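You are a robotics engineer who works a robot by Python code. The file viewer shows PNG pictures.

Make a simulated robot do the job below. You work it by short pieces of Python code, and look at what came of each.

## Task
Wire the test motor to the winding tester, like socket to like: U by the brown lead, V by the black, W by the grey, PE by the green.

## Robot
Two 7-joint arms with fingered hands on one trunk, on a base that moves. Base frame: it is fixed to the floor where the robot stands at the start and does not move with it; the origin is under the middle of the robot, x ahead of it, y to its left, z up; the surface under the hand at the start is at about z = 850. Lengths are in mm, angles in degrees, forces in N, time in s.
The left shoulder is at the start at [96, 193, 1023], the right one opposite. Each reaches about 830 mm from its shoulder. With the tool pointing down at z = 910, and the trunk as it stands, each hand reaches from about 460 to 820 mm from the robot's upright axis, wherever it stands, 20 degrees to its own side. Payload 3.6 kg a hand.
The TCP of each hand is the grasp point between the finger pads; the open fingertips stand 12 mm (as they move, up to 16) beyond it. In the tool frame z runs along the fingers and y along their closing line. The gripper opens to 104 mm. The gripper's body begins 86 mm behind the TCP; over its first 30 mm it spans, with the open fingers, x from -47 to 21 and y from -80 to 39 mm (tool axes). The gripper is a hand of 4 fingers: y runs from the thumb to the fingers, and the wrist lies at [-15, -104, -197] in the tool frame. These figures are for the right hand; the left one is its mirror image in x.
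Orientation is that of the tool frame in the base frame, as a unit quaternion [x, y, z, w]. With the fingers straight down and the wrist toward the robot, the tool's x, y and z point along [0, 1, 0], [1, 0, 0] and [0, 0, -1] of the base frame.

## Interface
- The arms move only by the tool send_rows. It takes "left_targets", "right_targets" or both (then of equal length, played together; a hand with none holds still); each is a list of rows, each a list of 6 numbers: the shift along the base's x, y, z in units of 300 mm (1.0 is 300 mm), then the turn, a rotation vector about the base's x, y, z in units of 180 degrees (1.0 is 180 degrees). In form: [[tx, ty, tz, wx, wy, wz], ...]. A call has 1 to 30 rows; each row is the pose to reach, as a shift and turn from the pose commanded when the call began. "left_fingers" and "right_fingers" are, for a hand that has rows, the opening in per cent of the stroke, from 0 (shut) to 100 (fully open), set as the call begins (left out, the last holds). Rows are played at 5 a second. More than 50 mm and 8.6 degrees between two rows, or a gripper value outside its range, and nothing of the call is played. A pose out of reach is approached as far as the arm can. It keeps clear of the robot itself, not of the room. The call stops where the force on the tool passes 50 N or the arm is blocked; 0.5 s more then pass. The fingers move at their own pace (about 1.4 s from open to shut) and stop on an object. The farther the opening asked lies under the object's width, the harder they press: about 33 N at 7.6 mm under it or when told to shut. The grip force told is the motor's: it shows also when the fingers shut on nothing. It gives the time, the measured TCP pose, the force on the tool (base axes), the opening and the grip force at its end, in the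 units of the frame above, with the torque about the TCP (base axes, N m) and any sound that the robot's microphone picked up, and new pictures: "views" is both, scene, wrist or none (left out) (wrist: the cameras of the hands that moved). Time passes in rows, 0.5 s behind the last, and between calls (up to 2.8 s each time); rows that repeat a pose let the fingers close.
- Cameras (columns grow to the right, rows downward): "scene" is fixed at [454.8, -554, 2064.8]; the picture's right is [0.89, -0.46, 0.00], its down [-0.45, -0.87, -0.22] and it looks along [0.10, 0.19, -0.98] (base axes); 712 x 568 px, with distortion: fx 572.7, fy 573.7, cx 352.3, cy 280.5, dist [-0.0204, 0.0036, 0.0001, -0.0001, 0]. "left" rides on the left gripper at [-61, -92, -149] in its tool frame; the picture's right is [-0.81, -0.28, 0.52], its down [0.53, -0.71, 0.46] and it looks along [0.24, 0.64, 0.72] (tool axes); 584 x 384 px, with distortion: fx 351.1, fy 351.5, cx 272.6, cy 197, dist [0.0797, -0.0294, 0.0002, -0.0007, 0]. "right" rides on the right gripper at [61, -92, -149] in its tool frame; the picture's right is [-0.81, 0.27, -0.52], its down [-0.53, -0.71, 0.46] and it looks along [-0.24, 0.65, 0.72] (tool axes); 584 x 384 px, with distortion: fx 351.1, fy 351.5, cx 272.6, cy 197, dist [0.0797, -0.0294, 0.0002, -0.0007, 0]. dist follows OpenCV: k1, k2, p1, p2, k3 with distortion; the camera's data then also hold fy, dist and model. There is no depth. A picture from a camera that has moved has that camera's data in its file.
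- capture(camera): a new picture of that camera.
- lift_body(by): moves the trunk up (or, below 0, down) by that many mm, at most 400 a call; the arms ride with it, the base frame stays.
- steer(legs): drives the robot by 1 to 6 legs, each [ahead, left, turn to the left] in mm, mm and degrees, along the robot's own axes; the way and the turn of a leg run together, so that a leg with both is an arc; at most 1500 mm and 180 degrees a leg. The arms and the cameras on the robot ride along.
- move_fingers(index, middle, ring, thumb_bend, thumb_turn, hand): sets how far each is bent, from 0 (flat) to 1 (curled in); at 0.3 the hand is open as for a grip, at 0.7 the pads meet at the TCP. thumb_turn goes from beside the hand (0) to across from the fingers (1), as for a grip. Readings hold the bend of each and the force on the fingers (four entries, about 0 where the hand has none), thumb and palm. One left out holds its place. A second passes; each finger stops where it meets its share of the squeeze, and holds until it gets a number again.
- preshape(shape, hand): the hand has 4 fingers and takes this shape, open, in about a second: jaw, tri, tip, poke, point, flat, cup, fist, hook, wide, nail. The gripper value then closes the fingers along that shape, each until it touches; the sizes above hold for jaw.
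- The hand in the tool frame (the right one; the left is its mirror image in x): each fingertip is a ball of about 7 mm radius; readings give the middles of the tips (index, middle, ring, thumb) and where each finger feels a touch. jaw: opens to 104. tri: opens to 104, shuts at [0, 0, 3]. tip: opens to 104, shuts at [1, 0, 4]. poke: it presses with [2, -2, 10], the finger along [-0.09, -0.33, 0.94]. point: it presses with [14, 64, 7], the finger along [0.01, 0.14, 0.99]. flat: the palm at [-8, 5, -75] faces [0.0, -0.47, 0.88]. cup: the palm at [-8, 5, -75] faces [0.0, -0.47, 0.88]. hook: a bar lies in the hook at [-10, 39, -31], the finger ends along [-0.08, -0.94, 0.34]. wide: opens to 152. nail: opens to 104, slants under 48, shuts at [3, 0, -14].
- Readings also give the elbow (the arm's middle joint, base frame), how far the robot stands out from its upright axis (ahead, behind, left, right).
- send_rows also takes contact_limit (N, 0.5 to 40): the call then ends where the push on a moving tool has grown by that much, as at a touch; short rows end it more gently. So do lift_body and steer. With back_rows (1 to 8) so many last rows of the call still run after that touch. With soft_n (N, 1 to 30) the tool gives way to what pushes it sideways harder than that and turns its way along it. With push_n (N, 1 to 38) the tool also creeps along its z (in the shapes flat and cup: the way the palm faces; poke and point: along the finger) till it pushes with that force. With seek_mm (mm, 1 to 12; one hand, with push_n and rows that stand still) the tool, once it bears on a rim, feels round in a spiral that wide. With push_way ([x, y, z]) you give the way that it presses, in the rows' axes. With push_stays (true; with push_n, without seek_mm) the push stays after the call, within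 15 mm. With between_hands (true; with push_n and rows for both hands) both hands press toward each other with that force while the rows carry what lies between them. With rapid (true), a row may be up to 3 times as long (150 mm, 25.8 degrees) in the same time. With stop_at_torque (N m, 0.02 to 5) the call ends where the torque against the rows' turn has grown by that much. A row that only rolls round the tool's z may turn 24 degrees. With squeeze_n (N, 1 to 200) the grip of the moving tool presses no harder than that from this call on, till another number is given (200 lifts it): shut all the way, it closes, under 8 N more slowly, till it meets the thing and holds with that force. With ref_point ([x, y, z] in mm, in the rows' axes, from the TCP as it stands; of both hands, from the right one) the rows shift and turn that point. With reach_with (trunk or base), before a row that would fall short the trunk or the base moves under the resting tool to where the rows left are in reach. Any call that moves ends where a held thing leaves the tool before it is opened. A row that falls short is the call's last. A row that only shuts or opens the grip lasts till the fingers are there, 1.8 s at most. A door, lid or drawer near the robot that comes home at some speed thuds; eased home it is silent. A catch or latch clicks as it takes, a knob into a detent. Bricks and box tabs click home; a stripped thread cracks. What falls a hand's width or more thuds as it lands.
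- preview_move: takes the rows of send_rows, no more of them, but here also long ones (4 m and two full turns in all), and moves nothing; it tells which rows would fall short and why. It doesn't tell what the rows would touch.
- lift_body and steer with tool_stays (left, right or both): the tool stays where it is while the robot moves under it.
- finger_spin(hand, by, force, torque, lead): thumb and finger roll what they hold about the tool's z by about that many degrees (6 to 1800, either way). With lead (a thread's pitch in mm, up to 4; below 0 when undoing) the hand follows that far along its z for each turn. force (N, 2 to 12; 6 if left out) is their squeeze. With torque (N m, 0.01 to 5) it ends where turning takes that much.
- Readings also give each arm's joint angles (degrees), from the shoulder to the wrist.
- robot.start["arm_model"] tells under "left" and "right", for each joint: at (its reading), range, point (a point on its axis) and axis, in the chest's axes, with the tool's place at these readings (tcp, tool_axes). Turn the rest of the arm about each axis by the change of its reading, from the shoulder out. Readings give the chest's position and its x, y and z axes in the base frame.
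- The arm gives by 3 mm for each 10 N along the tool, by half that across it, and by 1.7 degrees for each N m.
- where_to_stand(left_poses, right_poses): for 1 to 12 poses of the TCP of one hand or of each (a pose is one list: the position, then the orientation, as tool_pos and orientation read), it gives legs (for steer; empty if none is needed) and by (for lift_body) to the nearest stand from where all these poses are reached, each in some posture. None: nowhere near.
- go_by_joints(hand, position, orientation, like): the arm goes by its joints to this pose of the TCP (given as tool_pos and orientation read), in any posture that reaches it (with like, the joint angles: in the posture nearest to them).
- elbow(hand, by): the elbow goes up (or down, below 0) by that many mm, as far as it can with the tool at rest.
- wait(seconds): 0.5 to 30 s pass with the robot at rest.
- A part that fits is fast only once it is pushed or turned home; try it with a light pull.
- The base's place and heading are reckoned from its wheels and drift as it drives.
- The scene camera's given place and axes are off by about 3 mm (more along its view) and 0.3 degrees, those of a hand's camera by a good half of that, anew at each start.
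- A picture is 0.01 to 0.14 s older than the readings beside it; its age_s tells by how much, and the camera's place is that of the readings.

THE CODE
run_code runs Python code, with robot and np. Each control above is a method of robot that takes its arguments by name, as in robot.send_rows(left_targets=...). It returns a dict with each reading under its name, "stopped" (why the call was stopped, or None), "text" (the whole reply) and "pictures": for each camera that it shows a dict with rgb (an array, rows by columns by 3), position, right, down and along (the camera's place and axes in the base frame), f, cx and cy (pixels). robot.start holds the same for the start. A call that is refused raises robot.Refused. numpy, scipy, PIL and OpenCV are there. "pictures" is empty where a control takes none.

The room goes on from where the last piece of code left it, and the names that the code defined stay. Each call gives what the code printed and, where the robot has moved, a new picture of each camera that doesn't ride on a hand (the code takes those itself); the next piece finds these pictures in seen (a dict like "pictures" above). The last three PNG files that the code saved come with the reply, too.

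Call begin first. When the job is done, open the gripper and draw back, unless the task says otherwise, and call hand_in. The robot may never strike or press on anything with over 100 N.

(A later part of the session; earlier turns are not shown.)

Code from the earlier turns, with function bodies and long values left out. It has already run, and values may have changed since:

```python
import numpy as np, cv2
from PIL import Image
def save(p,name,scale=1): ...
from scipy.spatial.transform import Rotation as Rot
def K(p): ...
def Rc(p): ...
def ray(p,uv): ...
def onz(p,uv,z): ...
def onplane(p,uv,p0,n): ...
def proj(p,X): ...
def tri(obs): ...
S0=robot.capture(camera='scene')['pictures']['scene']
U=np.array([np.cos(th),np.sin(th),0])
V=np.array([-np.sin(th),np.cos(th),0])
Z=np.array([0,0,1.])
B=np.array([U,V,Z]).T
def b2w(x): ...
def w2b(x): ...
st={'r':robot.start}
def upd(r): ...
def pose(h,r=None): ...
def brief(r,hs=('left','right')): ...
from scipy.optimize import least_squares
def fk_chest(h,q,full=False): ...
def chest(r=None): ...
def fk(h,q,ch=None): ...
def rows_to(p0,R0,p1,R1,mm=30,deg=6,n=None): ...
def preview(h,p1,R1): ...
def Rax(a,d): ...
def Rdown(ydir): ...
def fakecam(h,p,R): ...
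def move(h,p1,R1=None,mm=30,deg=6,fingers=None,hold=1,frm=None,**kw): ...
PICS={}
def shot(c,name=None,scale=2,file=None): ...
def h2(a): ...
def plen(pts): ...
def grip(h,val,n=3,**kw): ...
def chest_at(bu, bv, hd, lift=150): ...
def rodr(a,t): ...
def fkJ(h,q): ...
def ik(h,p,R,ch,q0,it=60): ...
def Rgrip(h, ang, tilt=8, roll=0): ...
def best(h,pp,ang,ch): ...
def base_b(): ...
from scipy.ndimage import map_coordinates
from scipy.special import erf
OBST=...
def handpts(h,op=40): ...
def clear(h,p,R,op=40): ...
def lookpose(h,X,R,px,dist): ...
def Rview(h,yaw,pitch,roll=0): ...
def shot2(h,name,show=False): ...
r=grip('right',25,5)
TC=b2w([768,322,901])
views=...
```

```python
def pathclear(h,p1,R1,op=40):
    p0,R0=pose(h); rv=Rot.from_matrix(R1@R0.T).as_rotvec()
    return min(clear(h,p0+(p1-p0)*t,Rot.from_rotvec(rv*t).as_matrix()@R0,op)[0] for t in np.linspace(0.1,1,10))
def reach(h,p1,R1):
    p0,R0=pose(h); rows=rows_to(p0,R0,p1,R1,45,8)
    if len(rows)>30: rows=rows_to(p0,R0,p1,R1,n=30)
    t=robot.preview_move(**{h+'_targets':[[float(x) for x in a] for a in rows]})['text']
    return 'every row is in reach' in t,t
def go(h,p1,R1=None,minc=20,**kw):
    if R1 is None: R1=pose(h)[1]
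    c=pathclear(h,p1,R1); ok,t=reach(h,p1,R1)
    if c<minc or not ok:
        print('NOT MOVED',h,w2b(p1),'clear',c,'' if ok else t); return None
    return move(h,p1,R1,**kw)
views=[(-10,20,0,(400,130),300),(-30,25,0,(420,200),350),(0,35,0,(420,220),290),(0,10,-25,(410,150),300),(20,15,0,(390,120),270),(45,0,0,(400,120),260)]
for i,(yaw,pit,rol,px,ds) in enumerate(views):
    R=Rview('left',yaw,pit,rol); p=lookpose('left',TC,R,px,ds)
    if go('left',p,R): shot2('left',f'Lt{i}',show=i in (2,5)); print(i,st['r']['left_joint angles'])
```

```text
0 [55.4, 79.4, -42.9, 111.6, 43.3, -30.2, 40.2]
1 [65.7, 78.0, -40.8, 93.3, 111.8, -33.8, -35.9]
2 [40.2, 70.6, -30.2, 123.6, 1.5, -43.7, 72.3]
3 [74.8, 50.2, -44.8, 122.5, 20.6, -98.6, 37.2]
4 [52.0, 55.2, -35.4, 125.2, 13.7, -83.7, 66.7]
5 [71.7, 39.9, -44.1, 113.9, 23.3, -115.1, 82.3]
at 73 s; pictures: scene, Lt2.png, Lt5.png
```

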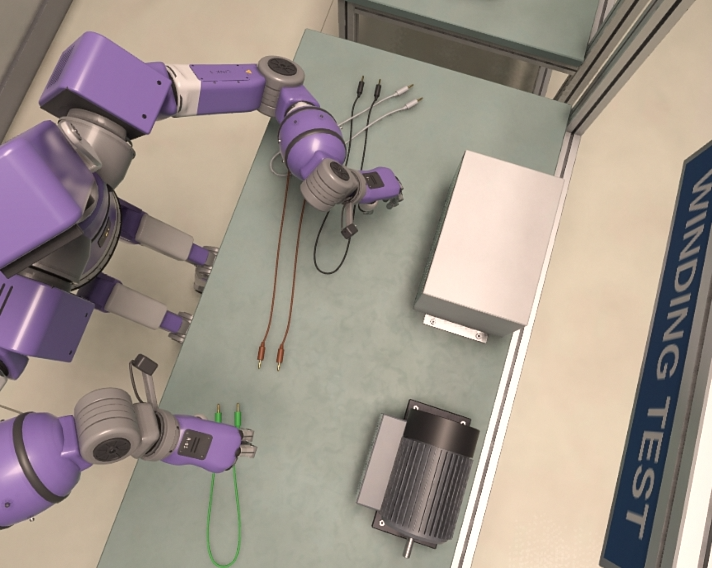

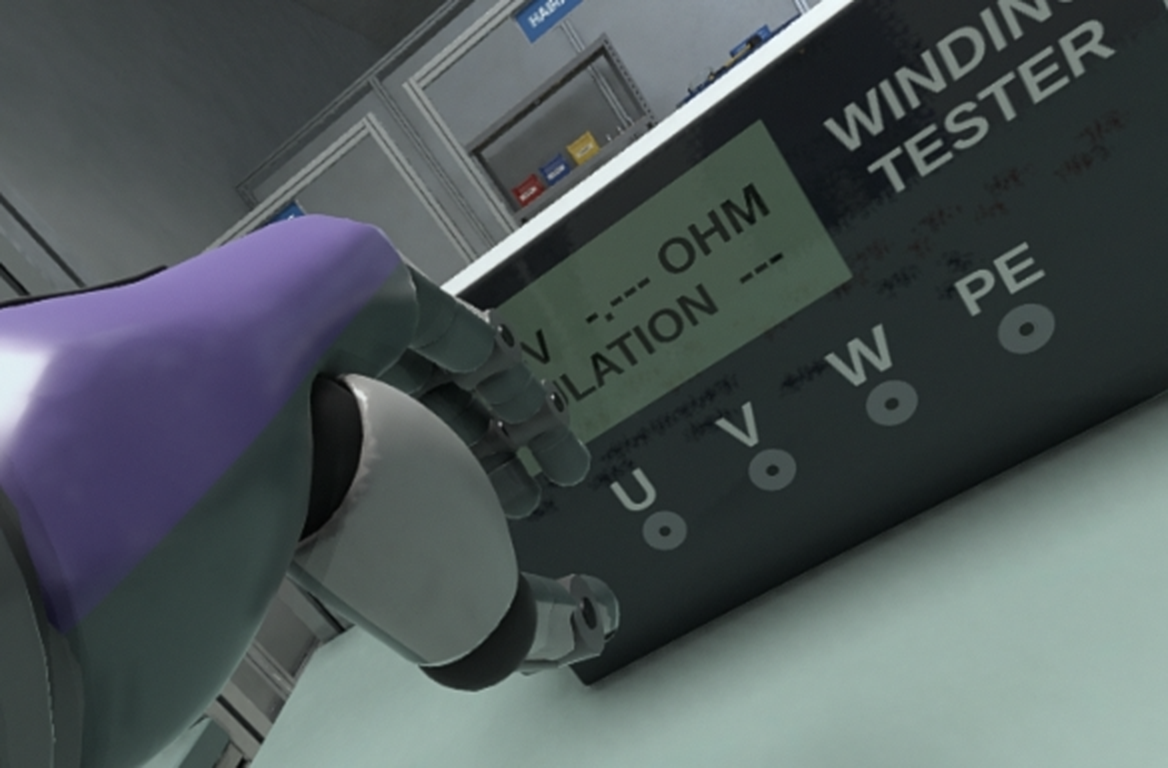

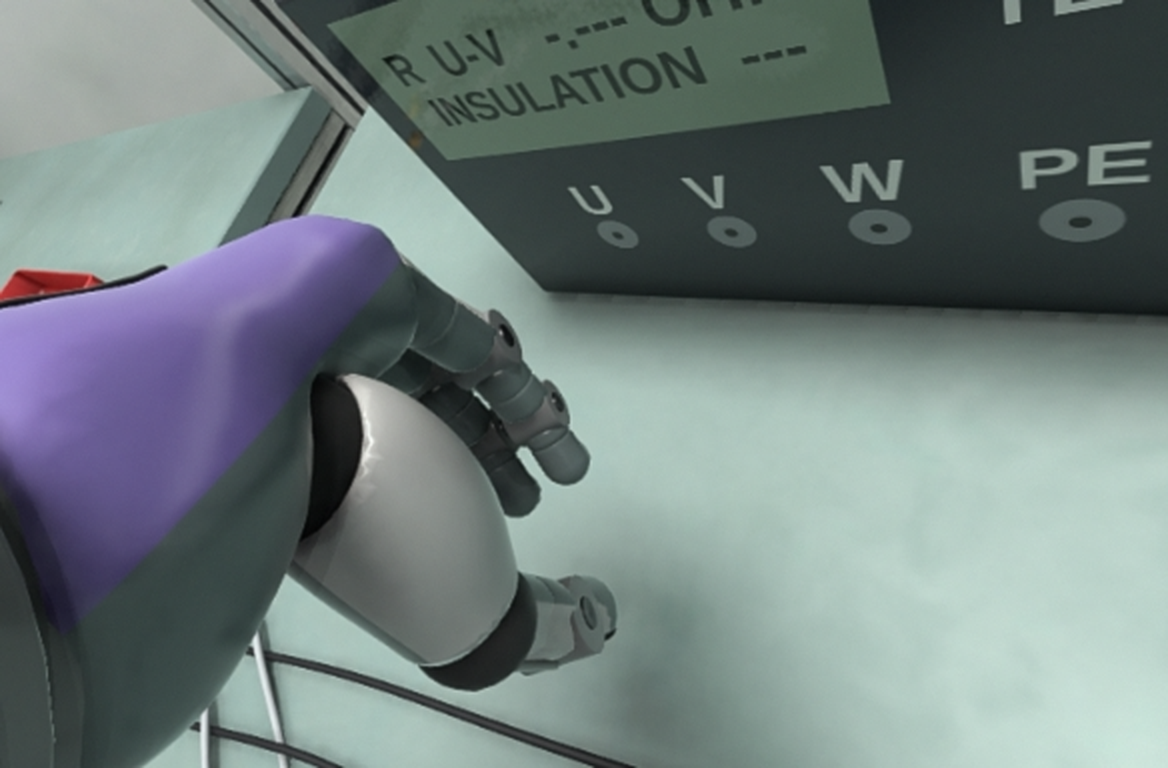

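```python
R=Rgrip('left',0,8); p=b2w([690,360,915])
if go('left',p,R): shot2('left','Lt6',True); print(st['r']['left_joint angles'])
MC=b2w([772,-137,899])
views=[(10,20,0,(170,150),270),(35,25,0,(150,200),300),(0,35,0,(150,220),270),(0,10,-25,(160,150),280),(-20,15,0,(170,130),250),(-45,0,0,(170,120),240)]
for i,(yaw,pit,rol,px,ds) in enumerate(views):
    R=Rview('right',yaw,pit,rol); p=lookpose('right',MC,R,px,ds)
    if go('right',p,R): shot2('right',f'Rm{i}',show=i in (2,)); print(i,st['r']['right_joint angles'])
R=Rgrip('right',0,8); p=b2w([695,-150,915])
if go('right',p,R): shot2('right','Rm6',True); print(st['r']['right_joint angles'])
```

```text
[92.2, 35.9, -71.8, 89.0, 39.1, -115.6, 133.9]
0 [-43.7, 108.3, 41.9, 105.7, -162.1, 18.8, -98.0]
1 [-33.3, 122.4, 19.6, 79.8, -142.5, -29.0, -116.5]
NOT MOVED right [ 691.56 -198.23  950.92] clear 29.3 right hand would fall short: row 3, 4, 5 (row 3: joint 1, 5 at its end (1 is at the shoulder); short by 8.0 mm and 4.0 degrees; another posture of the arm reaches the last pose; with reach_with the robot looks for a place from which the rows are in reach)
right fingertips at the last pose, as now bent (base frame): [[362.0, -639.0, 960.0], [349.0, -652.0, 960.0], [298.0, -623.0, 993.0], [331.0, -621.0, 937.0]]
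3 [-32.9, 131.7, 39.6, 119.0, -141.7, 67.3, -98.1]
4 [-46.1, 123.0, 42.9, 118.3, -156.8, 63.0, -68.7]
5 [-46.7, 136.0, 52.5, 108.8, -122.0, 76.3, -62.3]
[-57.7, 146.7, 64.3, 87.7, -110.8, 94.7, -31.3]
at 90 s; pictures: scene, Lt6.png, Rm6.png
```

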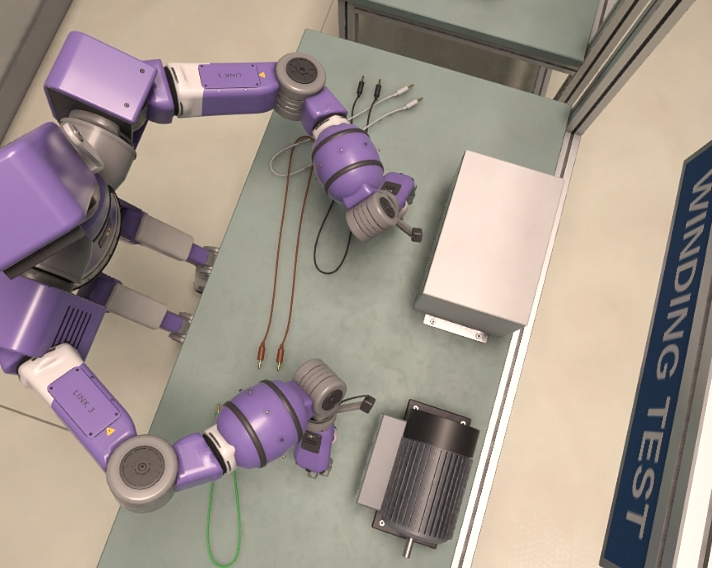

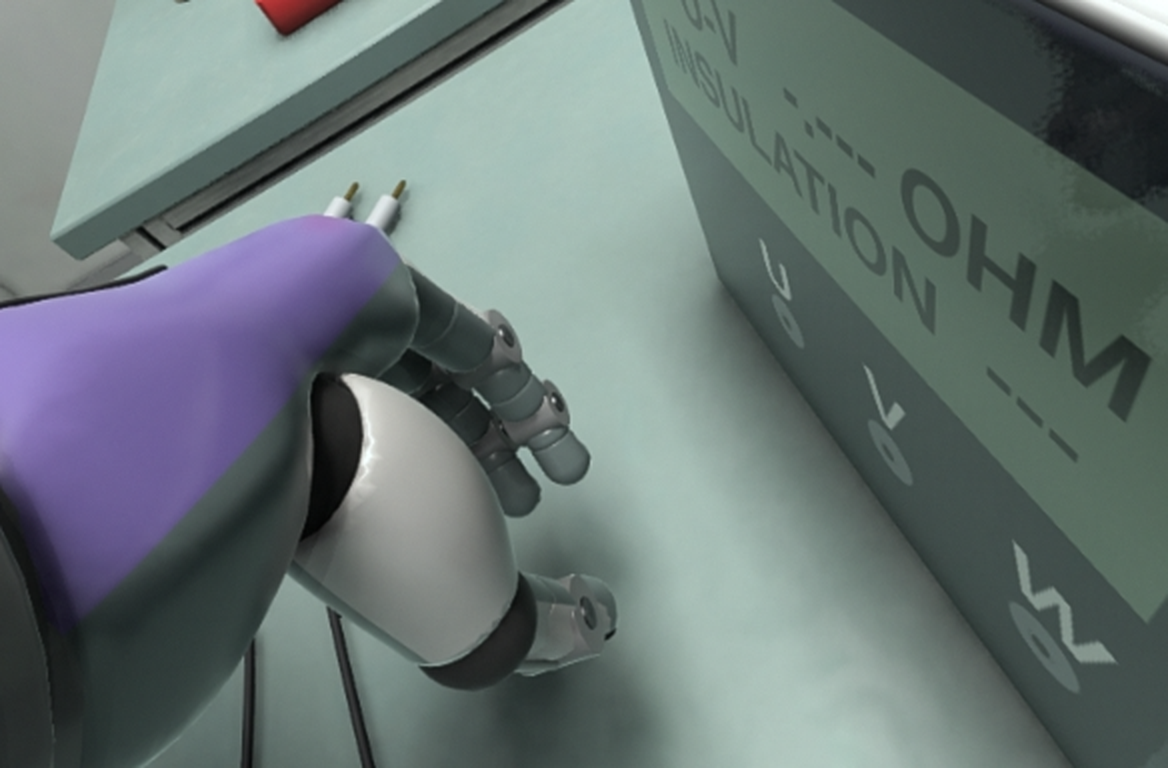

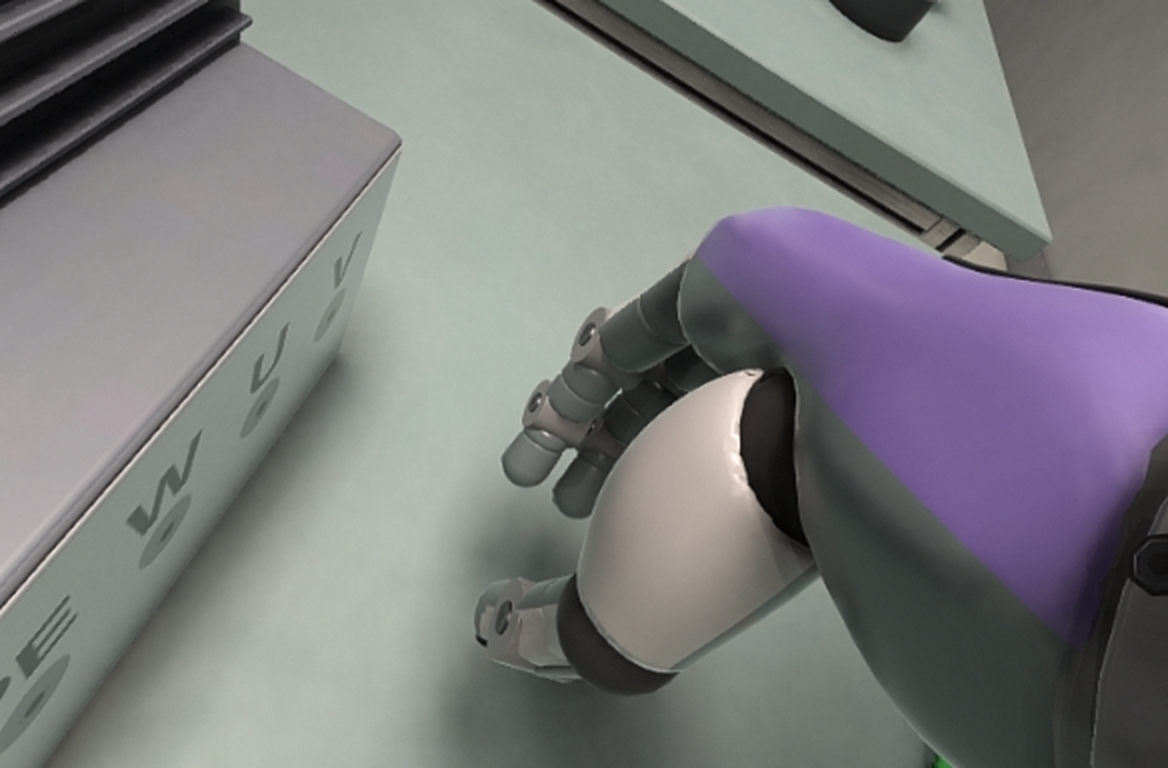

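```python
SOCK={'tU':[768,397,901],'tV':[768,347,901],'tW':[768,297,901],'tPE':[768,247,901],'mPE':[772,-79,899],'mW':[772,-118,899],'mU':[772,-156,899],'mV':[772,-195,899]}
SOCK={k:np.array(v,float) for k,v in SOCK.items()}
def warp(pic,Xb,half=20,res=0.25):
    g=np.arange(-half,half+1e-6,res); a,b=np.meshgrid(g,g)
    P=b2w(Xb)+(-a.ravel())[:,None]*V+(-b.ravel())[:,None]*Z
    uv=proj(pic,P); gray=np.asarray(pic['rgb'],float).mean(2)
    return map_coordinates(gray,[uv[:,1],uv[:,0]],order=1,mode='constant',cval=np.nan).reshape(a.shape),a,b
def findsock(pic,Xb,bright,srch=10):
    I,a,b=warp(pic,Xb,srch+13,0.5)
    if np.isnan(I[a*a+b*b<100]).any(): return None
    I=np.nan_to_num(I,nan=np.nanmedian(I))
    g=np.arange(-12,12.01,.5);x,y=np.meshgrid(g,g);rr=np.hypot(x,y)
    T=((rr<9.5)&(rr>2.3)).astype(np.float32)*(1 if bright else 0)+(0 if bright else -1)*((rr<9.5)*1.+(rr<2.3)*1.)
    T=cv2.GaussianBlur(T.astype(np.float32),(0,0),1.5)
    m=cv2.matchTemplate(I.astype(np.float32),T,cv2.TM_CCOEFF_NORMED); j=np.unravel_index(m.argmax(),m.shape)
    c=np.array([a[j[0]+24,j[1]+24],b[j[0]+24,j[1]+24]])
    Xc=np.array(Xb)+[0,-c[0],-c[1]]
    I,a,b=warp(pic,Xc,12,0.25); ok=(np.hypot(a,b)<11.8)&~np.isnan(I)
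    def res(x):
        rr=np.hypot(a[ok]-x[0],b[ok]-x[1]); A=np.c_[np.ones(ok.sum()),a[ok],b[ok],erf((x[2]-rr)/x[4]),erf((x[3]-rr)/x[4])]
        return A@np.linalg.lstsq(A,I[ok],rcond=None)[0]-I[ok]
    s=least_squares(res,[0,0,9.5,2.3,1.0],loss='soft_l1',f_scale=3)
    Xc=Xc+[0,-s.x[0],-s.x[1]]
    return proj(pic,b2w(Xc))[0],Xc,m.max(),s.x[2:]
OBS=[]
for n in [f'Lt{i}' for i in range(7)]+[f'Rm{i}' for i in range(7)]:
    if n not in PICS: continue
    for k in SOCK:
        if k[0]!=n[1]: continue
        f=findsock(PICS[n],SOCK[k],k[0]=='t',14)
        if f is None: continue
        print(n,k,f[0],f[1],round(float(f[2]),2),f[3])
        if f[2]>0.6: OBS.append((n,k,f[0]))
```

```text
Lt0 tU [320.38 189.33] [768.   397.99 904.05] 0.96 [8.78 2.26 0.74]
Lt0 tV [369.79 151.48] [768.   349.47 904.05] 0.95 [8.77 2.33 0.7 ]
Lt0 tW [421.96 111.67] [768.   300.98 904.  ] 0.96 [8.79 2.33 0.69]
Lt0 tPE [477.48  69.32] [768.   252.42 904.  ] 0.95 [8.8  2.31 0.68]
Lt1 tU [362.44 258.9 ] [768.   399.96 905.65] 0.96 [8.78 2.25 0.82]
Lt1 tV [396.77 219.02] [768.   351.36 905.61] 0.96 [8.84 2.31 0.88]
Lt1 tW [429.19 181.8 ] [768.   302.81 905.56] 0.96 [8.79 2.25 0.98]
Lt1 tPE [460.05 146.65] [768.   254.2  905.53] 0.96 [8.81 2.35 0.91]
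Lt2 tU [331.89 264.93] [768.   396.34 902.04] 0.95 [8.77 2.26 0.73]
Lt2 tV [385.71 234.52] [768.   347.93 901.99] 0.95 [8.77 2.31 0.67]
Lt2 tW [445.41 201.18] [768.   299.56 901.96] 0.95 [8.77 2.36 0.64]
Lt2 tPE [512.68 164.  ] [768.   251.12 901.9 ] 0.95 [8.79 2.32 0.59]
Lt3 tU [347.68 210.92] [768.   393.76 905.84] 0.95 [8.72 2.31 0.95]
Lt3 tV [385.4  171.95] [768.   345.62 905.82] 0.95 [8.72 2.3  0.84]
Lt3 tW [431.34 124.81] [768.   297.55 905.82] 0.95 [8.74 2.25 0.72]
Lt3 tPE [488.97  65.97] [768.   249.39 905.8 ] 0.94 [8.74 2.33 0.64]
Lt4 tU [301.04 155.87] [768.   393.38 903.78] 0.95 [8.74 2.26 0.76]
Lt4 tV [356.5  131.94] [768.   345.14 903.76] 0.95 [8.73 2.29 0.69]
Lt4 tW [424.87 102.35] [768.   296.89 903.71] 0.94 [8.75 2.26 0.6 ]
Lt4 tPE [511.96  64.5 ] [768.   248.55 903.7 ] 0.94 [8.75 2.29 0.53]
Lt5 tU [308.4  116.97] [768.   391.99 906.14] 0.94 [8.67 2.26 0.94]
Lt5 tV [365.29 115.6 ] [768.   344.02 905.97] 0.94 [8.68 2.29 0.84]
Lt5 tW [439.14 113.35] [768.   296.1  905.92] 0.93 [8.66 2.27 0.65]
Lt5 tPE [539.95 110.12] [768.   248.11 905.76] 0.93 [8.69 2.3  0.57]
Lt6 tU [393.31 160.27] [768.   382.95 917.69] 0.69 [7.9  2.1  1.14]
Lt6 tV [444.18 225.6 ] [768.   338.64 917.43] 0.79 [7.94 2.27 0.94]
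Lt6 tW [520.73 322.51] [768.   294.39 917.15] 0.81 [7.96 2.17 0.79]
Rm0 mPE [103.29  98.19] [772.   -80.56 899.54] 0.97 [9.15 2.43 0.59]
Rm0 mW [148.81 133.2 ] [ 772.   -118.84  899.54] 0.97 [9.15 2.35 0.55]
Rm0 mU [192.14 166.58] [ 772.   -157.15  899.55] 0.97 [9.16 2.39 0.56]
Rm0 mV [233.58 198.6 ] [ 772.   -195.41  899.57] 0.96 [9.19 2.39 0.52]
Rm1 mPE [113.22 154.68] [772.   -79.11 898.07] 0.98 [9.16 2.35 0.81]
Rm1 mW [138.   185.98] [ 772.   -117.52  898.06] 0.98 [9.17 2.42 0.76]
Rm1 mU [164.47 219.71] [ 772.   -155.98  898.05] 0.98 [9.18 2.41 0.75]
Rm1 mV [192.91 256.32] [ 772.   -194.44  898.05] 0.98 [9.25 2.39 0.66]
Rm3 mPE [101.28  86.08] [772.   -80.45 896.99] 0.97 [9.23 2.44 0.56]
Rm3 mW [143.68 131.68] [ 772.   -119.1   896.98] 0.98 [9.24 2.41 0.63]
Rm3 mU [179.08 169.96] [ 772.   -157.8   896.95] 0.97 [9.24 2.41 0.69]
Rm3 mV [209.14 202.57] [ 772.   -196.4   896.96] 0.98 [9.28 2.38 0.83]
Rm4 mPE [72.82 89.94] [772.   -78.91 900.17] 0.96 [9.15 2.42 0.41]
Rm4 mW [140.99 118.8 ] [ 772.   -117.27  900.08] 0.97 [9.16 2.41 0.47]
Rm4 mU [196.82 142.38] [ 772.   -155.66  900.  ] 0.96 [9.16 2.42 0.52]
Rm4 mV [243.58 162.11] [ 772.   -194.06  899.88] 0.97 [9.2 2.4 0.6]
Rm5 mPE [ 65.78 116.96] [772.   -77.41 899.48] 0.97 [9.14 2.39 0.48]
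Rm5 mW [140.35 118.74] [ 772.   -115.8   899.34] 0.97 [9.14 2.39 0.59]
Rm5 mU [198.37 120.  ] [ 772.   -154.28  899.13] 0.97 [9.17 2.42 0.71]
Rm5 mV [244.99 120.7 ] [ 772.   -192.67  899.06] 0.98 [9.21 2.34 0.85]
Rm6 mW [ 82.61 265.04] [ 772.   -117.67  898.36] 0.97 [9.17 2.44 1.03]
Rm6 mU [129.7  203.37] [ 772.   -156.25  898.4 ] 0.96 [9.16 2.26 1.23]
Rm6 mV [164.59 157.03] [ 772.   -194.61  898.45] 0.89 [9.15 2.22 1.51]
at 90 s; pictures: none, as the robot has not moved
```

```python
CAL={'left':np.zeros(6),'right':np.zeros(6)}
def cal(pic,c=None):
    h=pic['hand']; c=CAL[h] if c is None else c; C=Rc(pic); q=dict(pic)
    q['position']=np.array(pic['position'])+C@c[:3]; C2=C@Rot.from_rotvec(np.radians(c[3:6])).as_matrix()
    q['right'],q['down'],q['along']=C2.T; return q
def row4(x,pre):
    names={'t':['tU','tV','tW','tPE'],'m':['mPE','mW','mU','mV']}[pre]
    d=np.array([np.sin(np.radians(x[3])),-np.cos(np.radians(x[3])),0])
    return {k:x[:3]+d*x[4]*(i-1.5) for i,k in enumerate(names)}
def BA(obs,pre,h,x0,fixcal=False,pitch=None):
    names=sorted(set(o[0] for o in obs))
    def res(x):
        S=row4(x[:5],pre); c=CAL[h] if fixcal else x[5:11]; out=[]
        for n,k,uv in obs:
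            e=x[11+6*names.index(n):17+6*names.index(n)]
            out+=list((proj(cal(PICS[n],c+e),b2w(S[k]))[0]-uv)/0.12)
        out+=list(x[5:8]/1.5)+list(x[8:11]/0.2)
        out+=list((x[11:].reshape(-1,6)/[.5,.5,.5,.08,.08,.08]).ravel())
        if pitch: out.append((x[4]-pitch)/0.05)
        return np.array(out)
    s=least_squares(res,np.r_[x0,np.zeros(6+6*len(names))])
    sd=np.sqrt(np.diag(np.linalg.inv(s.jac.T@s.jac)))
    print('row',s.x[:5],'sd',sd[:5],'cost',round(2*s.cost,1),len(obs)*2)
    if not fixcal: print('cal',s.x[5:11],'sd',sd[5:11])
    print(s.x[11:].reshape(-1,6))
    return s.x
xl=BA([o for o in OBS if o[0][0]=='L'],'t','left',[775,322,900,0,50])
xr=BA([o for o in OBS if o[0][0]=='R'],'m','right',[772,-137,900,0,38])
```

```text
row [774.08 322.52 899.52  -0.04  49.71] sd [0.54 0.48 0.97 0.16 0.21] cost 22.4 54
cal [ 0.74 -1.27 -0.61 -0.18 -0.04  0.05] sd [0.75 0.69 0.99 0.13 0.1  0.09]
[[ 0.33  0.26  0.41 -0.05  0.02 -0.01]
 [ 0.33  0.13  0.65 -0.06 -0.03 -0.01]
 [-0.44 -0.47 -0.55  0.06 -0.01 -0.03]
 [ 0.08  0.05 -0.62  0.02  0.03  0.04]
 [-0.51  0.47  0.15 -0.05 -0.07  0.02]
 [ 0.08 -0.26 -0.01  0.03  0.02 -0.  ]
 [ 0.21 -0.33 -0.1   0.02  0.04  0.01]]
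row [ 771.94 -137.19  900.77   -0.09   38.28] sd [0.51 0.45 1.06 0.19 0.2 ] cost 24.4 46
cal [ 0.67 -0.8   0.11  0.09  0.09  0.06] sd [0.77 0.75 1.15 0.15 0.11 0.12]
[[-0.69  0.01 -0.49  0.01 -0.1  -0.  ]
 [ 0.16 -0.18  0.03  0.02  0.   -0.03]
 [ 0.41 -0.65 -0.01  0.05  0.04  0.07]
 [-0.19  0.66  0.27 -0.05 -0.   -0.07]
 [ 0.81  0.13  0.71 -0.    0.09 -0.02]
 [-0.43 -0.06 -0.51 -0.01 -0.02  0.05]]
at 90 s; pictures: none, as the robot has not moved
```

```python
CAL['left']=xl[5:11]; CAL['right']=xr[5:11]
SOCK.update(row4(xl[:5],'t')); SOCK.update(row4(xr[:5],'m')); print(SOCK)
r=upd(robot.elbow(hand='left',by=60)); print(r['left_joint angles'])
R=Rview('left',30,-10); p=lookpose('left',b2w([450,480,852]),R,(420,230),280); print(w2b(p))
go('left',b2w([640,400,980]))
if go('left',p,R): shot2('left','cross',True)
go('right',b2w([620,-120,1020]))
R=Rgrip('right',-78.5,8); p=b2w([520,-10,1000])
q,e,mg,el=ik('right',p,R,chest(),[111,24,-109,81,-61,91,64]); print(q,e,mg)
```

```text
{'tU': array([774.13, 397.08, 899.52]), 'tV': array([774.1 , 347.37, 899.52]), 'tW': array([774.06, 297.67, 899.52]), 'tPE': array([774.02, 247.96, 899.52]), 'mPE': array([772.03, -79.77, 900.77]), 'mW': array([ 771.97, -118.05,  900.77]), 'mU': array([ 771.91, -156.33,  900.77]), 'mV': array([ 771.85, -194.6 ,  900.77])}
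[108.9, 37.2, -96.8, 88.9, 56.5, -104.8, 144.2]
[405.89 537.33 959.05]
[ 133.47   22.66 -115.86   94.95  -48.71   98.99   54.48] 2.1259114752752495e-13 16.01299236933754
at 97 s; pictures: scene, cross.png
```

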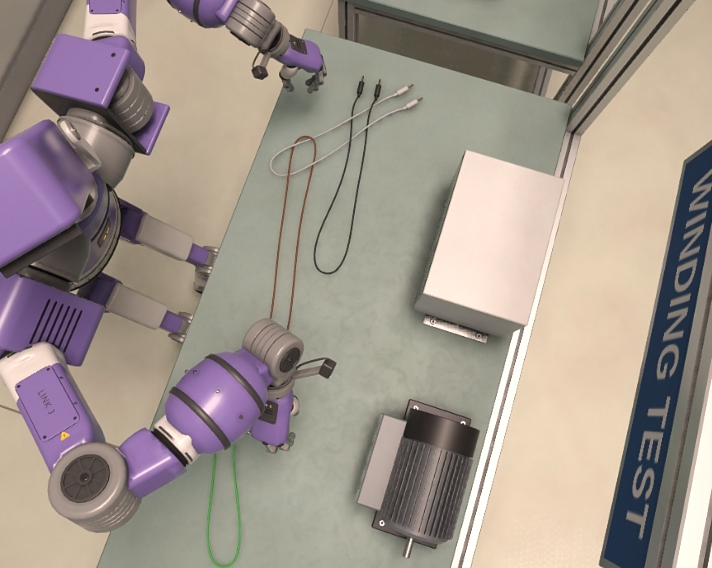

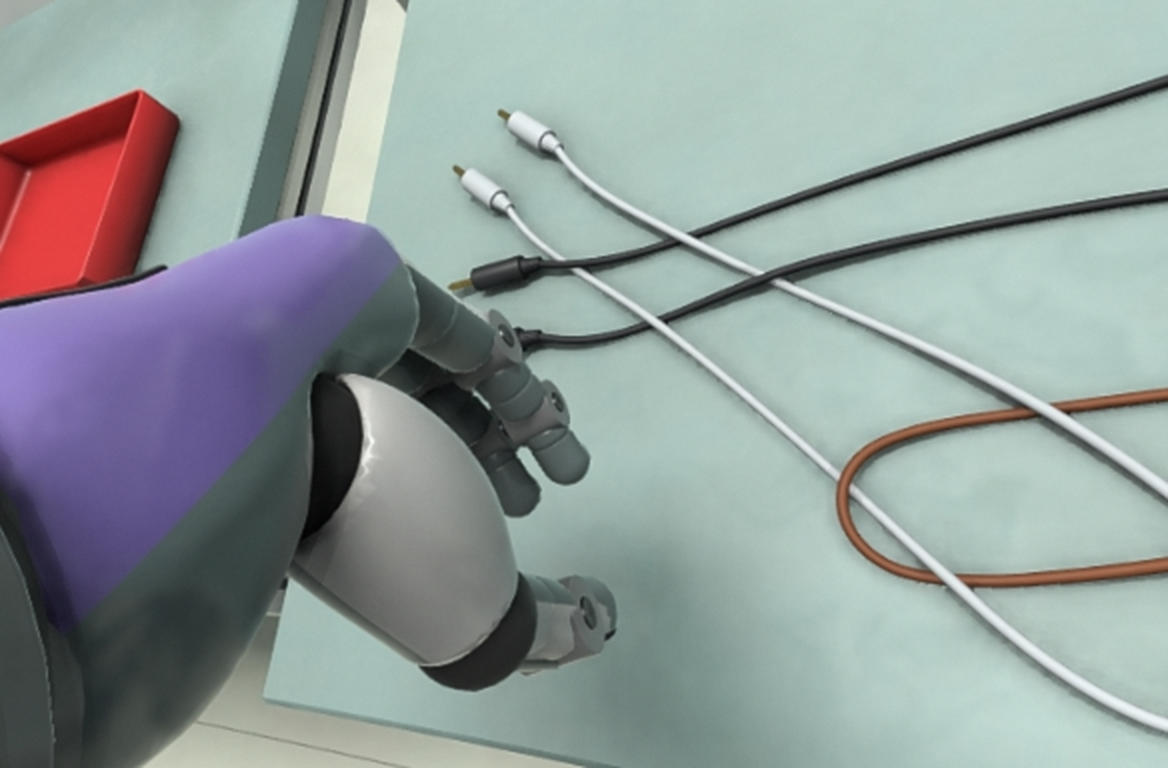

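```python
def crop(pic,c,half,scale,name,marks=None,gamma=1.0):
    img=np.asarray(pic['rgb']); hx,hy=(half,half) if np.isscalar(half) else half
    x0,y0=int(c[0]-hx),int(c[1]-hy)
    M=np.array([[scale,0,-(x0-0.5)*scale-0.5],[0,scale,-(y0-0.5)*scale-0.5]],float)
    out=cv2.warpAffine(img,M,(int(2*hx*scale),int(2*hy*scale)),flags=cv2.INTER_CUBIC)
    if gamma!=1: out=(255*(out/255.)**gamma).astype(np.uint8)
    if marks is not None:
        for m in marks:
            q=M@np.r_[m,1]; cv2.circle(out,(int(round(q[0]*8)),int(round(q[1]*8))),12,(255,0,0),-1,cv2.LINE_AA,3)
    if name: Image.fromarray(out).save(name+'.png')
    return out,(x0,y0,scale)
crop(PICS['cross'],(335,140),(75,40),8,'c1'); crop(PICS['cross'],(490,250),(90,60),6,'c2');
```

```text
at 97 s; pictures: c1.png, c2.png
```

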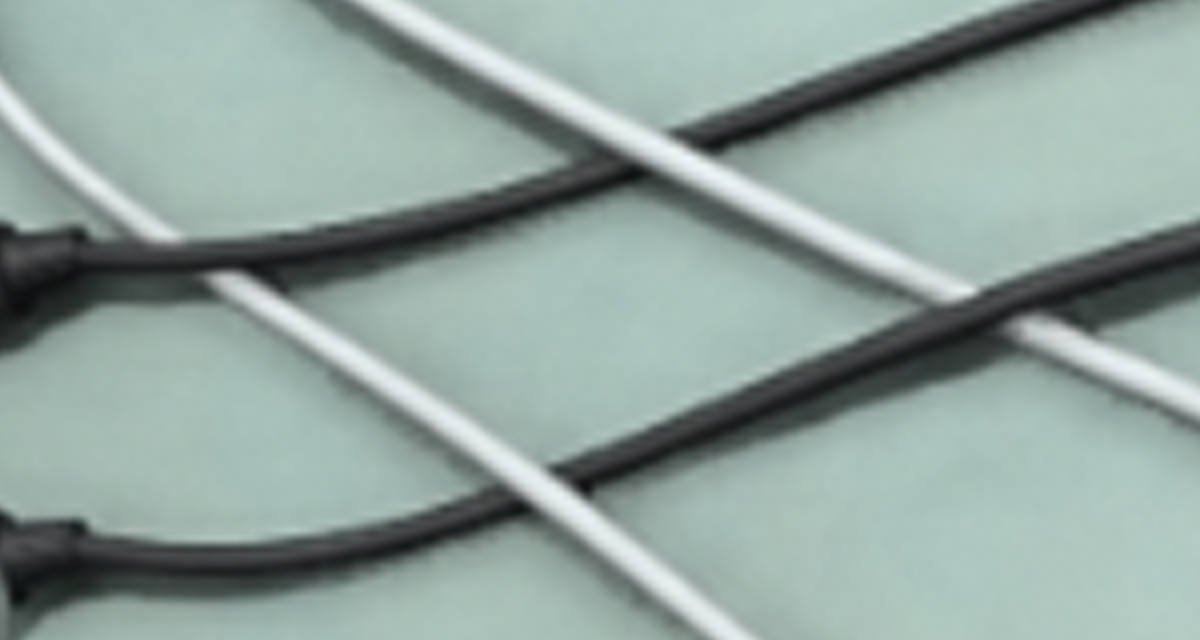

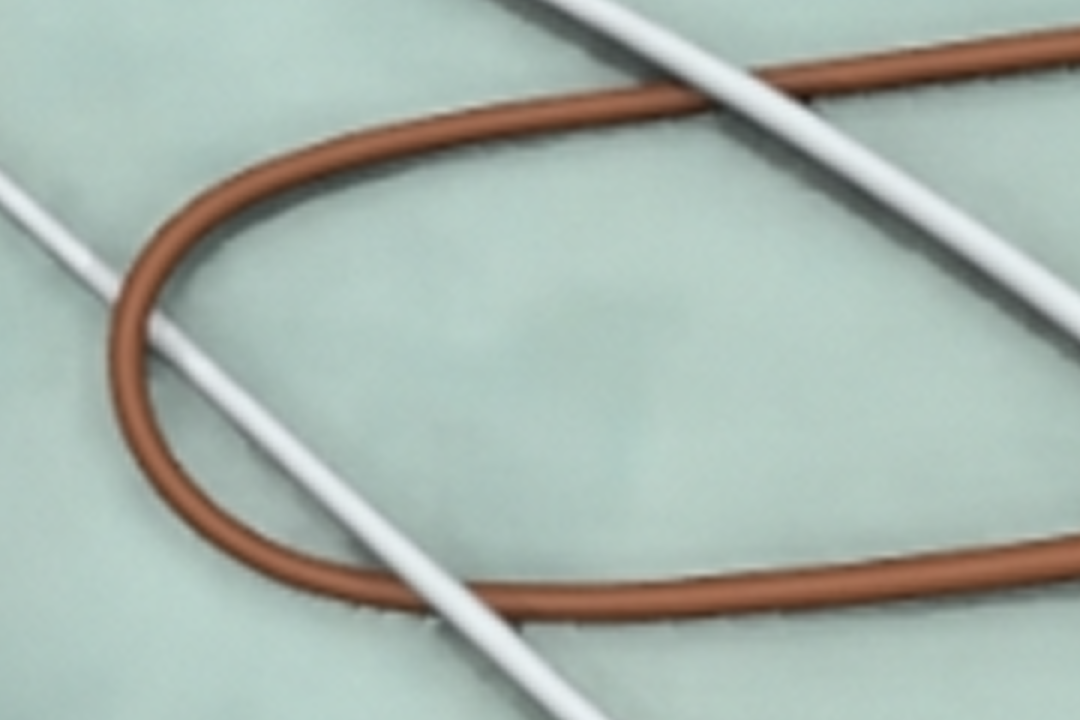

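```python
def topview(pic,u0,u1,v0,v1,z=853,res=0.8,name='top',marks=None,grid=50):
    # u to the right, v upward
    us=np.arange(u0,u1,res); vs=np.arange(v1,v0,-res); a,b=np.meshgrid(us,vs)
    P=np.c_[a.ravel(),b.ravel(),np.full(a.size,z)]@B.T
    Xc=(P-np.array(pic['position']))@Rc(pic); x=Xc[:,0]/Xc[:,2]; y=Xc[:,1]/Xc[:,2]; k=pic['dist']; r2=x*x+y*y; f=1+k[0]*r2+k[1]*r2*r2
    xd=x*f+2*k[2]*x*y+k[3]*(r2+2*x*x); yd=y*f+k[2]*(r2+2*y*y)+2*k[3]*x*y
    mx=(xd*pic['f']+pic['cx']); my=(yd*pic['fy']+pic['cy']); bad=(Xc[:,2]<=0)|(r2>1.6); mx[bad]=-10; my[bad]=-10
    out=cv2.remap(np.asarray(pic['rgb']),mx.reshape(a.shape).astype(np.float32),my.reshape(a.shape).astype(np.float32),cv2.INTER_CUBIC)
    for u in np.arange(np.ceil(u0/grid)*grid,u1,grid):
        for v in np.arange(np.ceil(v0/grid)*grid,v1,grid):
            cv2.drawMarker(out,(int(round((u-u0)/res)),int(round((v1-v)/res))),(0,0,255),cv2.MARKER_CROSS,5,1)
        cv2.putText(out,str(int(u)),(int((u-u0)/res)-12,12),0,0.4,(0,0,255),1)
    for v in np.arange(np.ceil(v0/grid)*grid,v1,grid): cv2.putText(out,str(int(v)),(2,int((v1-v)/res)+4),0,0.4,(0,0,255),1)
    if marks is not None:
        for m in marks: cv2.circle(out,(int(round((m[0]-u0)/res*8)),int(round((v1-m[1])/res*8))),12,(255,0,0),-1,cv2.LINE_AA,3)
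    if name: Image.fromarray(out).save(name+'.png')
    return out
topview(S0,300,900,-100,820)
print([w2b(onz(S0,a,z)) for a in [(40,30),(5,85)] for z in (0,800)])
print([w2b(onz(S0,a,850)) for a in [(345,3),(580,68)]])
```

```text
[array([-980.46,  978.16,    0.  ]), array([-323.98,  574.41,  800.  ]), array([-1008.48,   704.69,     0.  ]), array([-341.15,  406.89,  800.  ])]
[array([399.56, 846.18, 850.  ]), array([986.86, 851.47, 850.  ])]
at 97 s; pictures: top.png
```

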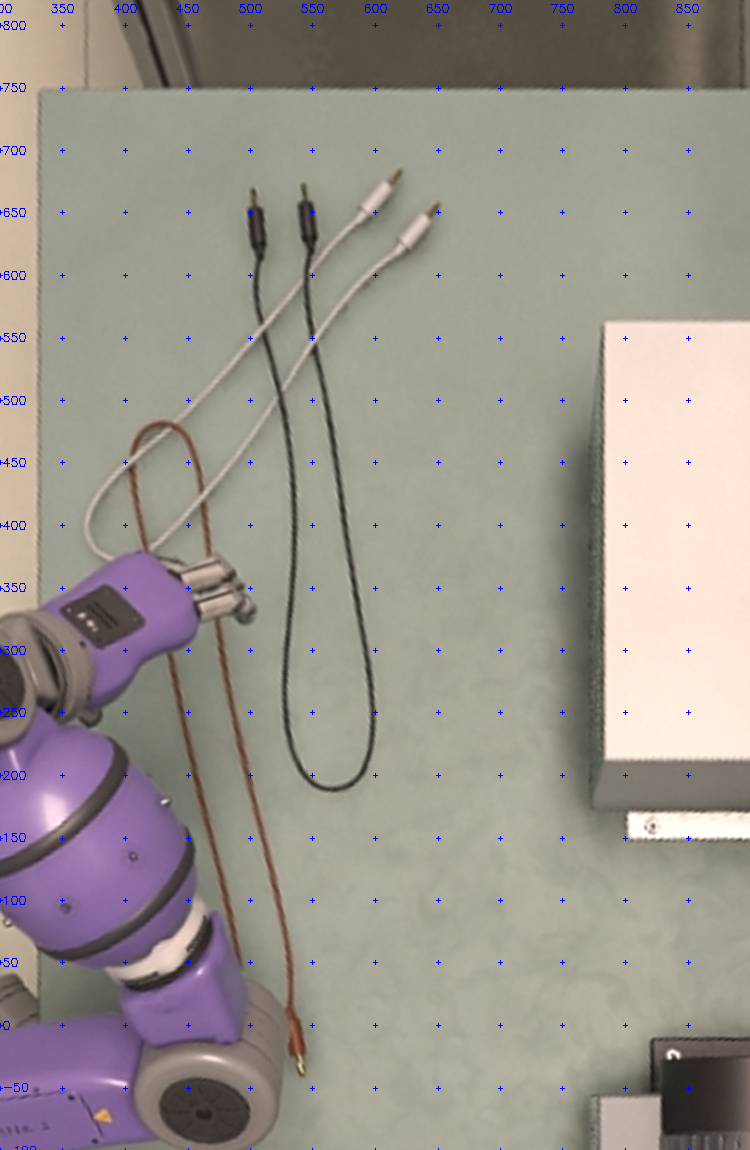

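```python
go('left',b2w([450,430,1130]),Rview('left',20,0))
go('right',b2w([540,-130,1130]))
R=Rgrip('right',45,8); p=b2w([540,-110,1130])
q,e,mg,el=ik('right',p,R,chest(),[115,30,-100,100,-110,90,-60]); print(q,e,mg)
try:
    r=upd(robot.go_by_joints(hand='right',position=list(map(float,p)),orientation=list(map(float,Rot.from_matrix(R).as_quat())),like=list(map(float,q))))
except robot.Refused as ex: print(ex)
brief(st['r'])
```

```text
NOT MOVED left [ 450.  430. 1130.] clear 112.7 left hand would fall short: row 2, 3, 4, 5 (row 2: joint 4 at its end (1 is at the shoulder); short by 11.0 mm and 1.0 degrees; the last pose is in reach with the trunk moved by -50.0 mm; with reach_with the robot looks for a place from which the rows are in reach)
left fingertips at the last pose, as now bent (base frame): [[635.0, -37.0, 1124.0], [643.0, -21.0, 1124.0], [626.0, 5.0, 1183.0], [602.0, -11.0, 1125.0]]
[148.85  58.24 -97.57 136.32 -98.88 104.78 -60.45] 1.4674500851133231e-13 7.676576688918999
t 104.4 stopped None base [161.5, -15.7, -45.6] chest [191.5, -48.9, 1210.0]
  left uvz [404.66 539.04 961.3 ] F [ 0.5  -0.07 -0.1 ] w 26.3 g 0.0 q [120.6, 120.4, -100.3, 138.2, 62.7, -70.9, 52.7] elb [  54.44  576.15 1183.7 ]
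  right uvz [ 539.5  -108.72 1131.5 ] F [ 0.29 -0.42 -0.3 ] w 25.3 g 0.1 q [144.7, 58.4, -93.8, 136.2, -100.0, 106.6, -60.8] elb [ 353.3 -342.  1294.9]
at 104 s; pictures: scene
```

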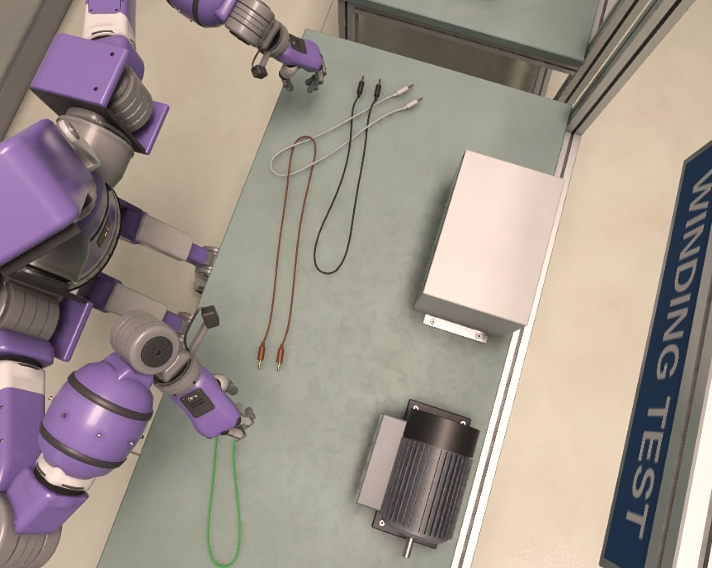

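```python
go('left',b2w([560,400,1130]),Rview('left',10,0))
brief(st['r'],['left'])
steps=[('G2',(633,635,860),48),('G2p',(560,300,860),-85),('G2p2',(560,300,860),-60),('K2',(547,643,860),97),('K2p',(690,60,860),-60),('G1',(603,660,860),48),('G1p',(440,700,860),92),('K1',(506,636,860),97),('tV',(757,347,903),0),('tW',(757,298,903),0),('G2q',(480,100,860),-78)]
for (bu,bv,hd,lift) in [(110,560,0,180),(110,620,0,180),(110,580,10,180)]:
    ch=chest_at(bu,bv,hd,lift); print('stand',bu,bv,hd,lift)
    for nm,pp,ang in steps:
        print('   ',nm,best('right',pp,ang,ch))
```

```text
!! move left stopped None err [-0.09 -3.01 -2.6 ] 0.6
t 107.0 stopped None base [161.6, -15.7, -45.6] chest [191.3, -49.1, 1208.9]
  left uvz [ 559.91  396.99 1127.4 ] F [ 0.08 -0.64 -0.5 ] w 26.3 g 0.0 q [129.2, 78.9, -77.9, 128.8, 76.7, -89.4, 57.7] elb [ 269.16  597.19 1226.6 ]
stand 110 560 0 180
    G2 e0 m20 q[ 112.   -3. -112.   83. -124.   88.  -41.] el[ 484.  409. 1162.]
    G2p e0 m17 q[ 116.   35. -118.   77.  -69.   98.   35.] el[ 444.  208. 1181.]
    G2p2 e0 m17 q[ 119.   34. -121.   87.  -80.   98.   22.] el[ 447.  212. 1192.]
    K2 e0 m19 q[ 109.   14. -111.  113. -145.   73.  -70.] el[ 480.  317. 1148.]
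    K2p e30 m4 q[ 103.   23. -101.    6. -107.   95.  -43.] el[ 465.  273. 1123.]
    G1 e0 m16 q[ 112.   -7. -112.   85. -123.   91.  -37.] el[ 480.  431. 1163.]
    G1p e0 m17 q[ 112.   -6. -116.  118. -140.   89.  -45.] el[ 481.  426. 1158.]
    K1 e0 m17 q[ 111.   13. -115.  121. -147.   78.  -61.] el[ 482.  322. 1157.]
    tV e0 m24 q[ 116.   17. -112.   57. -111.   91.  -44.] el[ 481.  303. 1182.]
    tW e0 m26 q[ 116.   23. -111.   59. -113.   89.  -47.] el[ 472.  269. 1182.]
    G2q e0 m14 q[ 115.   66. -115.   89.  -90.  101.   13.] el[ 323.   92. 1181.]
stand 110 620 0 180
    G2 e0 m28 q[ 114.    8. -114.   94. -126.   87.  -40.] el[ 487.  413. 1173.]
    G2p e0 m16 q[ 116.   41. -118.   75.  -72.   99.   28.] el[ 426.  240. 1182.]
    G2p2 e0 m16 q[ 119.   42. -120.   86.  -85.   99.   15.] el[ 424.  237. 1190.]
    K2 e0 m15 q[ 106.   27. -108.  121. -149.   73.  -75.] el[ 459.  311. 1135.]
    K2p e46 m6 q[ 104.   29. -108.    8.  -99.   90.  -46.] el[ 453.  302. 1124.]
    G1 e0 m26 q[ 115.    3. -115.   96. -124.   89.  -34.] el[ 488.  437. 1177.]
    G1p e0 m15 q[ 114.    3. -120.  129. -145.   89.  -42.] el[ 487.  436. 1170.]
    K1 e0 m12 q[ 108.   27. -114.  129. -152.   77.  -67.] el[ 461.  312. 1144.]
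    tV e0 m26 q[ 115.   25. -110.   60. -115.   89.  -48.] el[ 470.  322. 1181.]
    tW e0 m28 q[ 114.   30. -107.   60. -118.   87.  -52.] el[ 458.  295. 1176.]
    G2q e0 m14 q[ 113.   69. -113.   79.  -94.  101.    2.] el[ 312.  146. 1177.]
stand 110 580 10 180
    G2 e0 m26 q[ 116.   13. -116.   97. -123.   89.  -33.] el[ 520.  413. 1180.]
    G2p e0 m17 q[ 115.   55. -115.   86.  -73.   98.   37.] el[ 448.  201. 1179.]
    G2p2 e0 m16 q[ 118.   54. -119.   96.  -85.   99.   24.] el[ 451.  205. 1187.]
    K2 e0 m15 q[ 109.   30. -112.  123. -149.   77.  -66.] el[ 506.  321. 1148.]
    K2p e18 m1 q[ 101.   35. -103.    3. -102.   93.  -48.] el[ 491.  295. 1116.]
    G1 e0 m24 q[ 117.    7. -117.   98. -120.   91.  -28.] el[ 518.  441. 1184.]
    G1p e0 m16 q[ 116.    3. -121.  128. -140.   91.  -34.] el[ 514.  463. 1179.]
    K1 e0 m13 q[ 110.   28. -116.  131. -151.   82.  -58.] el[ 509.  329. 1152.]
    tV e0 m23 q[ 118.   37. -113.   72. -113.   92.  -39.] el[ 498.  285. 1192.]
    tW e0 m24 q[ 116.   43. -110.   73. -117.   91.  -43.] el[ 483.  253. 1186.]
    G2q e0 m12 q[ 96.  84. -94.  92. -96. 103.   9.] el[ 316.  108. 1173.]
at 107 s; pictures: scene
```

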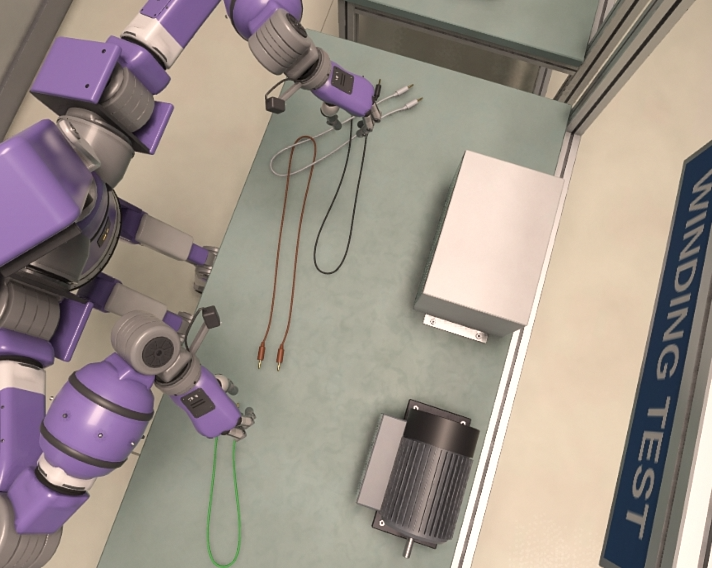

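```python
def drive_to(u,v,hd=0,**kw):
    b=base_b(); d=np.array([u-b[0],v-b[1]]); a=np.radians(b[2]); 
    leg=[d[0]*np.cos(a)+d[1]*np.sin(a),-d[0]*np.sin(a)+d[1]*np.cos(a),0.0]
    legs=[[float(x) for x in leg]]
    if abs(hd-b[2])>2: legs.append([0,0,float(hd-b[2])])
    r=upd(robot.steer(legs=legs,**kw)); print('base',base_b(),r['stopped']); return r
r=drive_to(110,570); brief(r)
go('left',b2w([500,1000,1150]),Rview('left',10,0))
def plugpose(h,c,ang,tilt=8,roll=0,fwd=3.0):
    # TCP pose for a plug whose body centre is c (bench coords); the body centre lies fwd mm ahead of the thumb
    R=Rgrip(h,ang,tilt,roll); d=Rax(Z,ang)@U
    return b2w(c)-d*fwd-R@np.array([0,0,3.5]),R
p,R=plugpose('right',[633,635,856.5],48)
if go('right',p+[0,0,60],R): shot2('right','a1',True); brief(st['r'],['right'])
```

```text
base [110.28 563.06  -0.2 ] None
t 111.6 stopped None base [478.9, 316.0, -45.7] chest [511.1, 282.1, 1209.9]
  left uvz [ 548.09  859.64 1128.8 ] F [0.71 0.15 0.9 ] w 26.3 g 0.1 q [129.2, 79.0, -77.9, 128.7, 76.7, -89.4, 57.6] elb [ 257.29 1058.07 1226.3 ]
  right uvz [ 527.49  351.59 1130.5 ] F [-0.14 -0.43 -0.5 ] w 25.3 g 0.1 q [144.9, 58.4, -93.7, 136.2, -99.8, 106.7, -60.9] elb [ 340.36  120.21 1292.6 ]
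t 116.8 stopped None base [479.1, 316.1, -45.7] chest [511.9, 284.2, 1211.6]
  right uvz [629.69 633.92 919.7 ] F [ 0.21  0.36 -0.2 ] w 25.3 g 0.1 q [117.2, 0.0, -108.6, 89.0, -119.5, 92.2, -42.0] elb [ 485.83  402.36 1207.  ]
at 117 s; pictures: scene, a1.png
```

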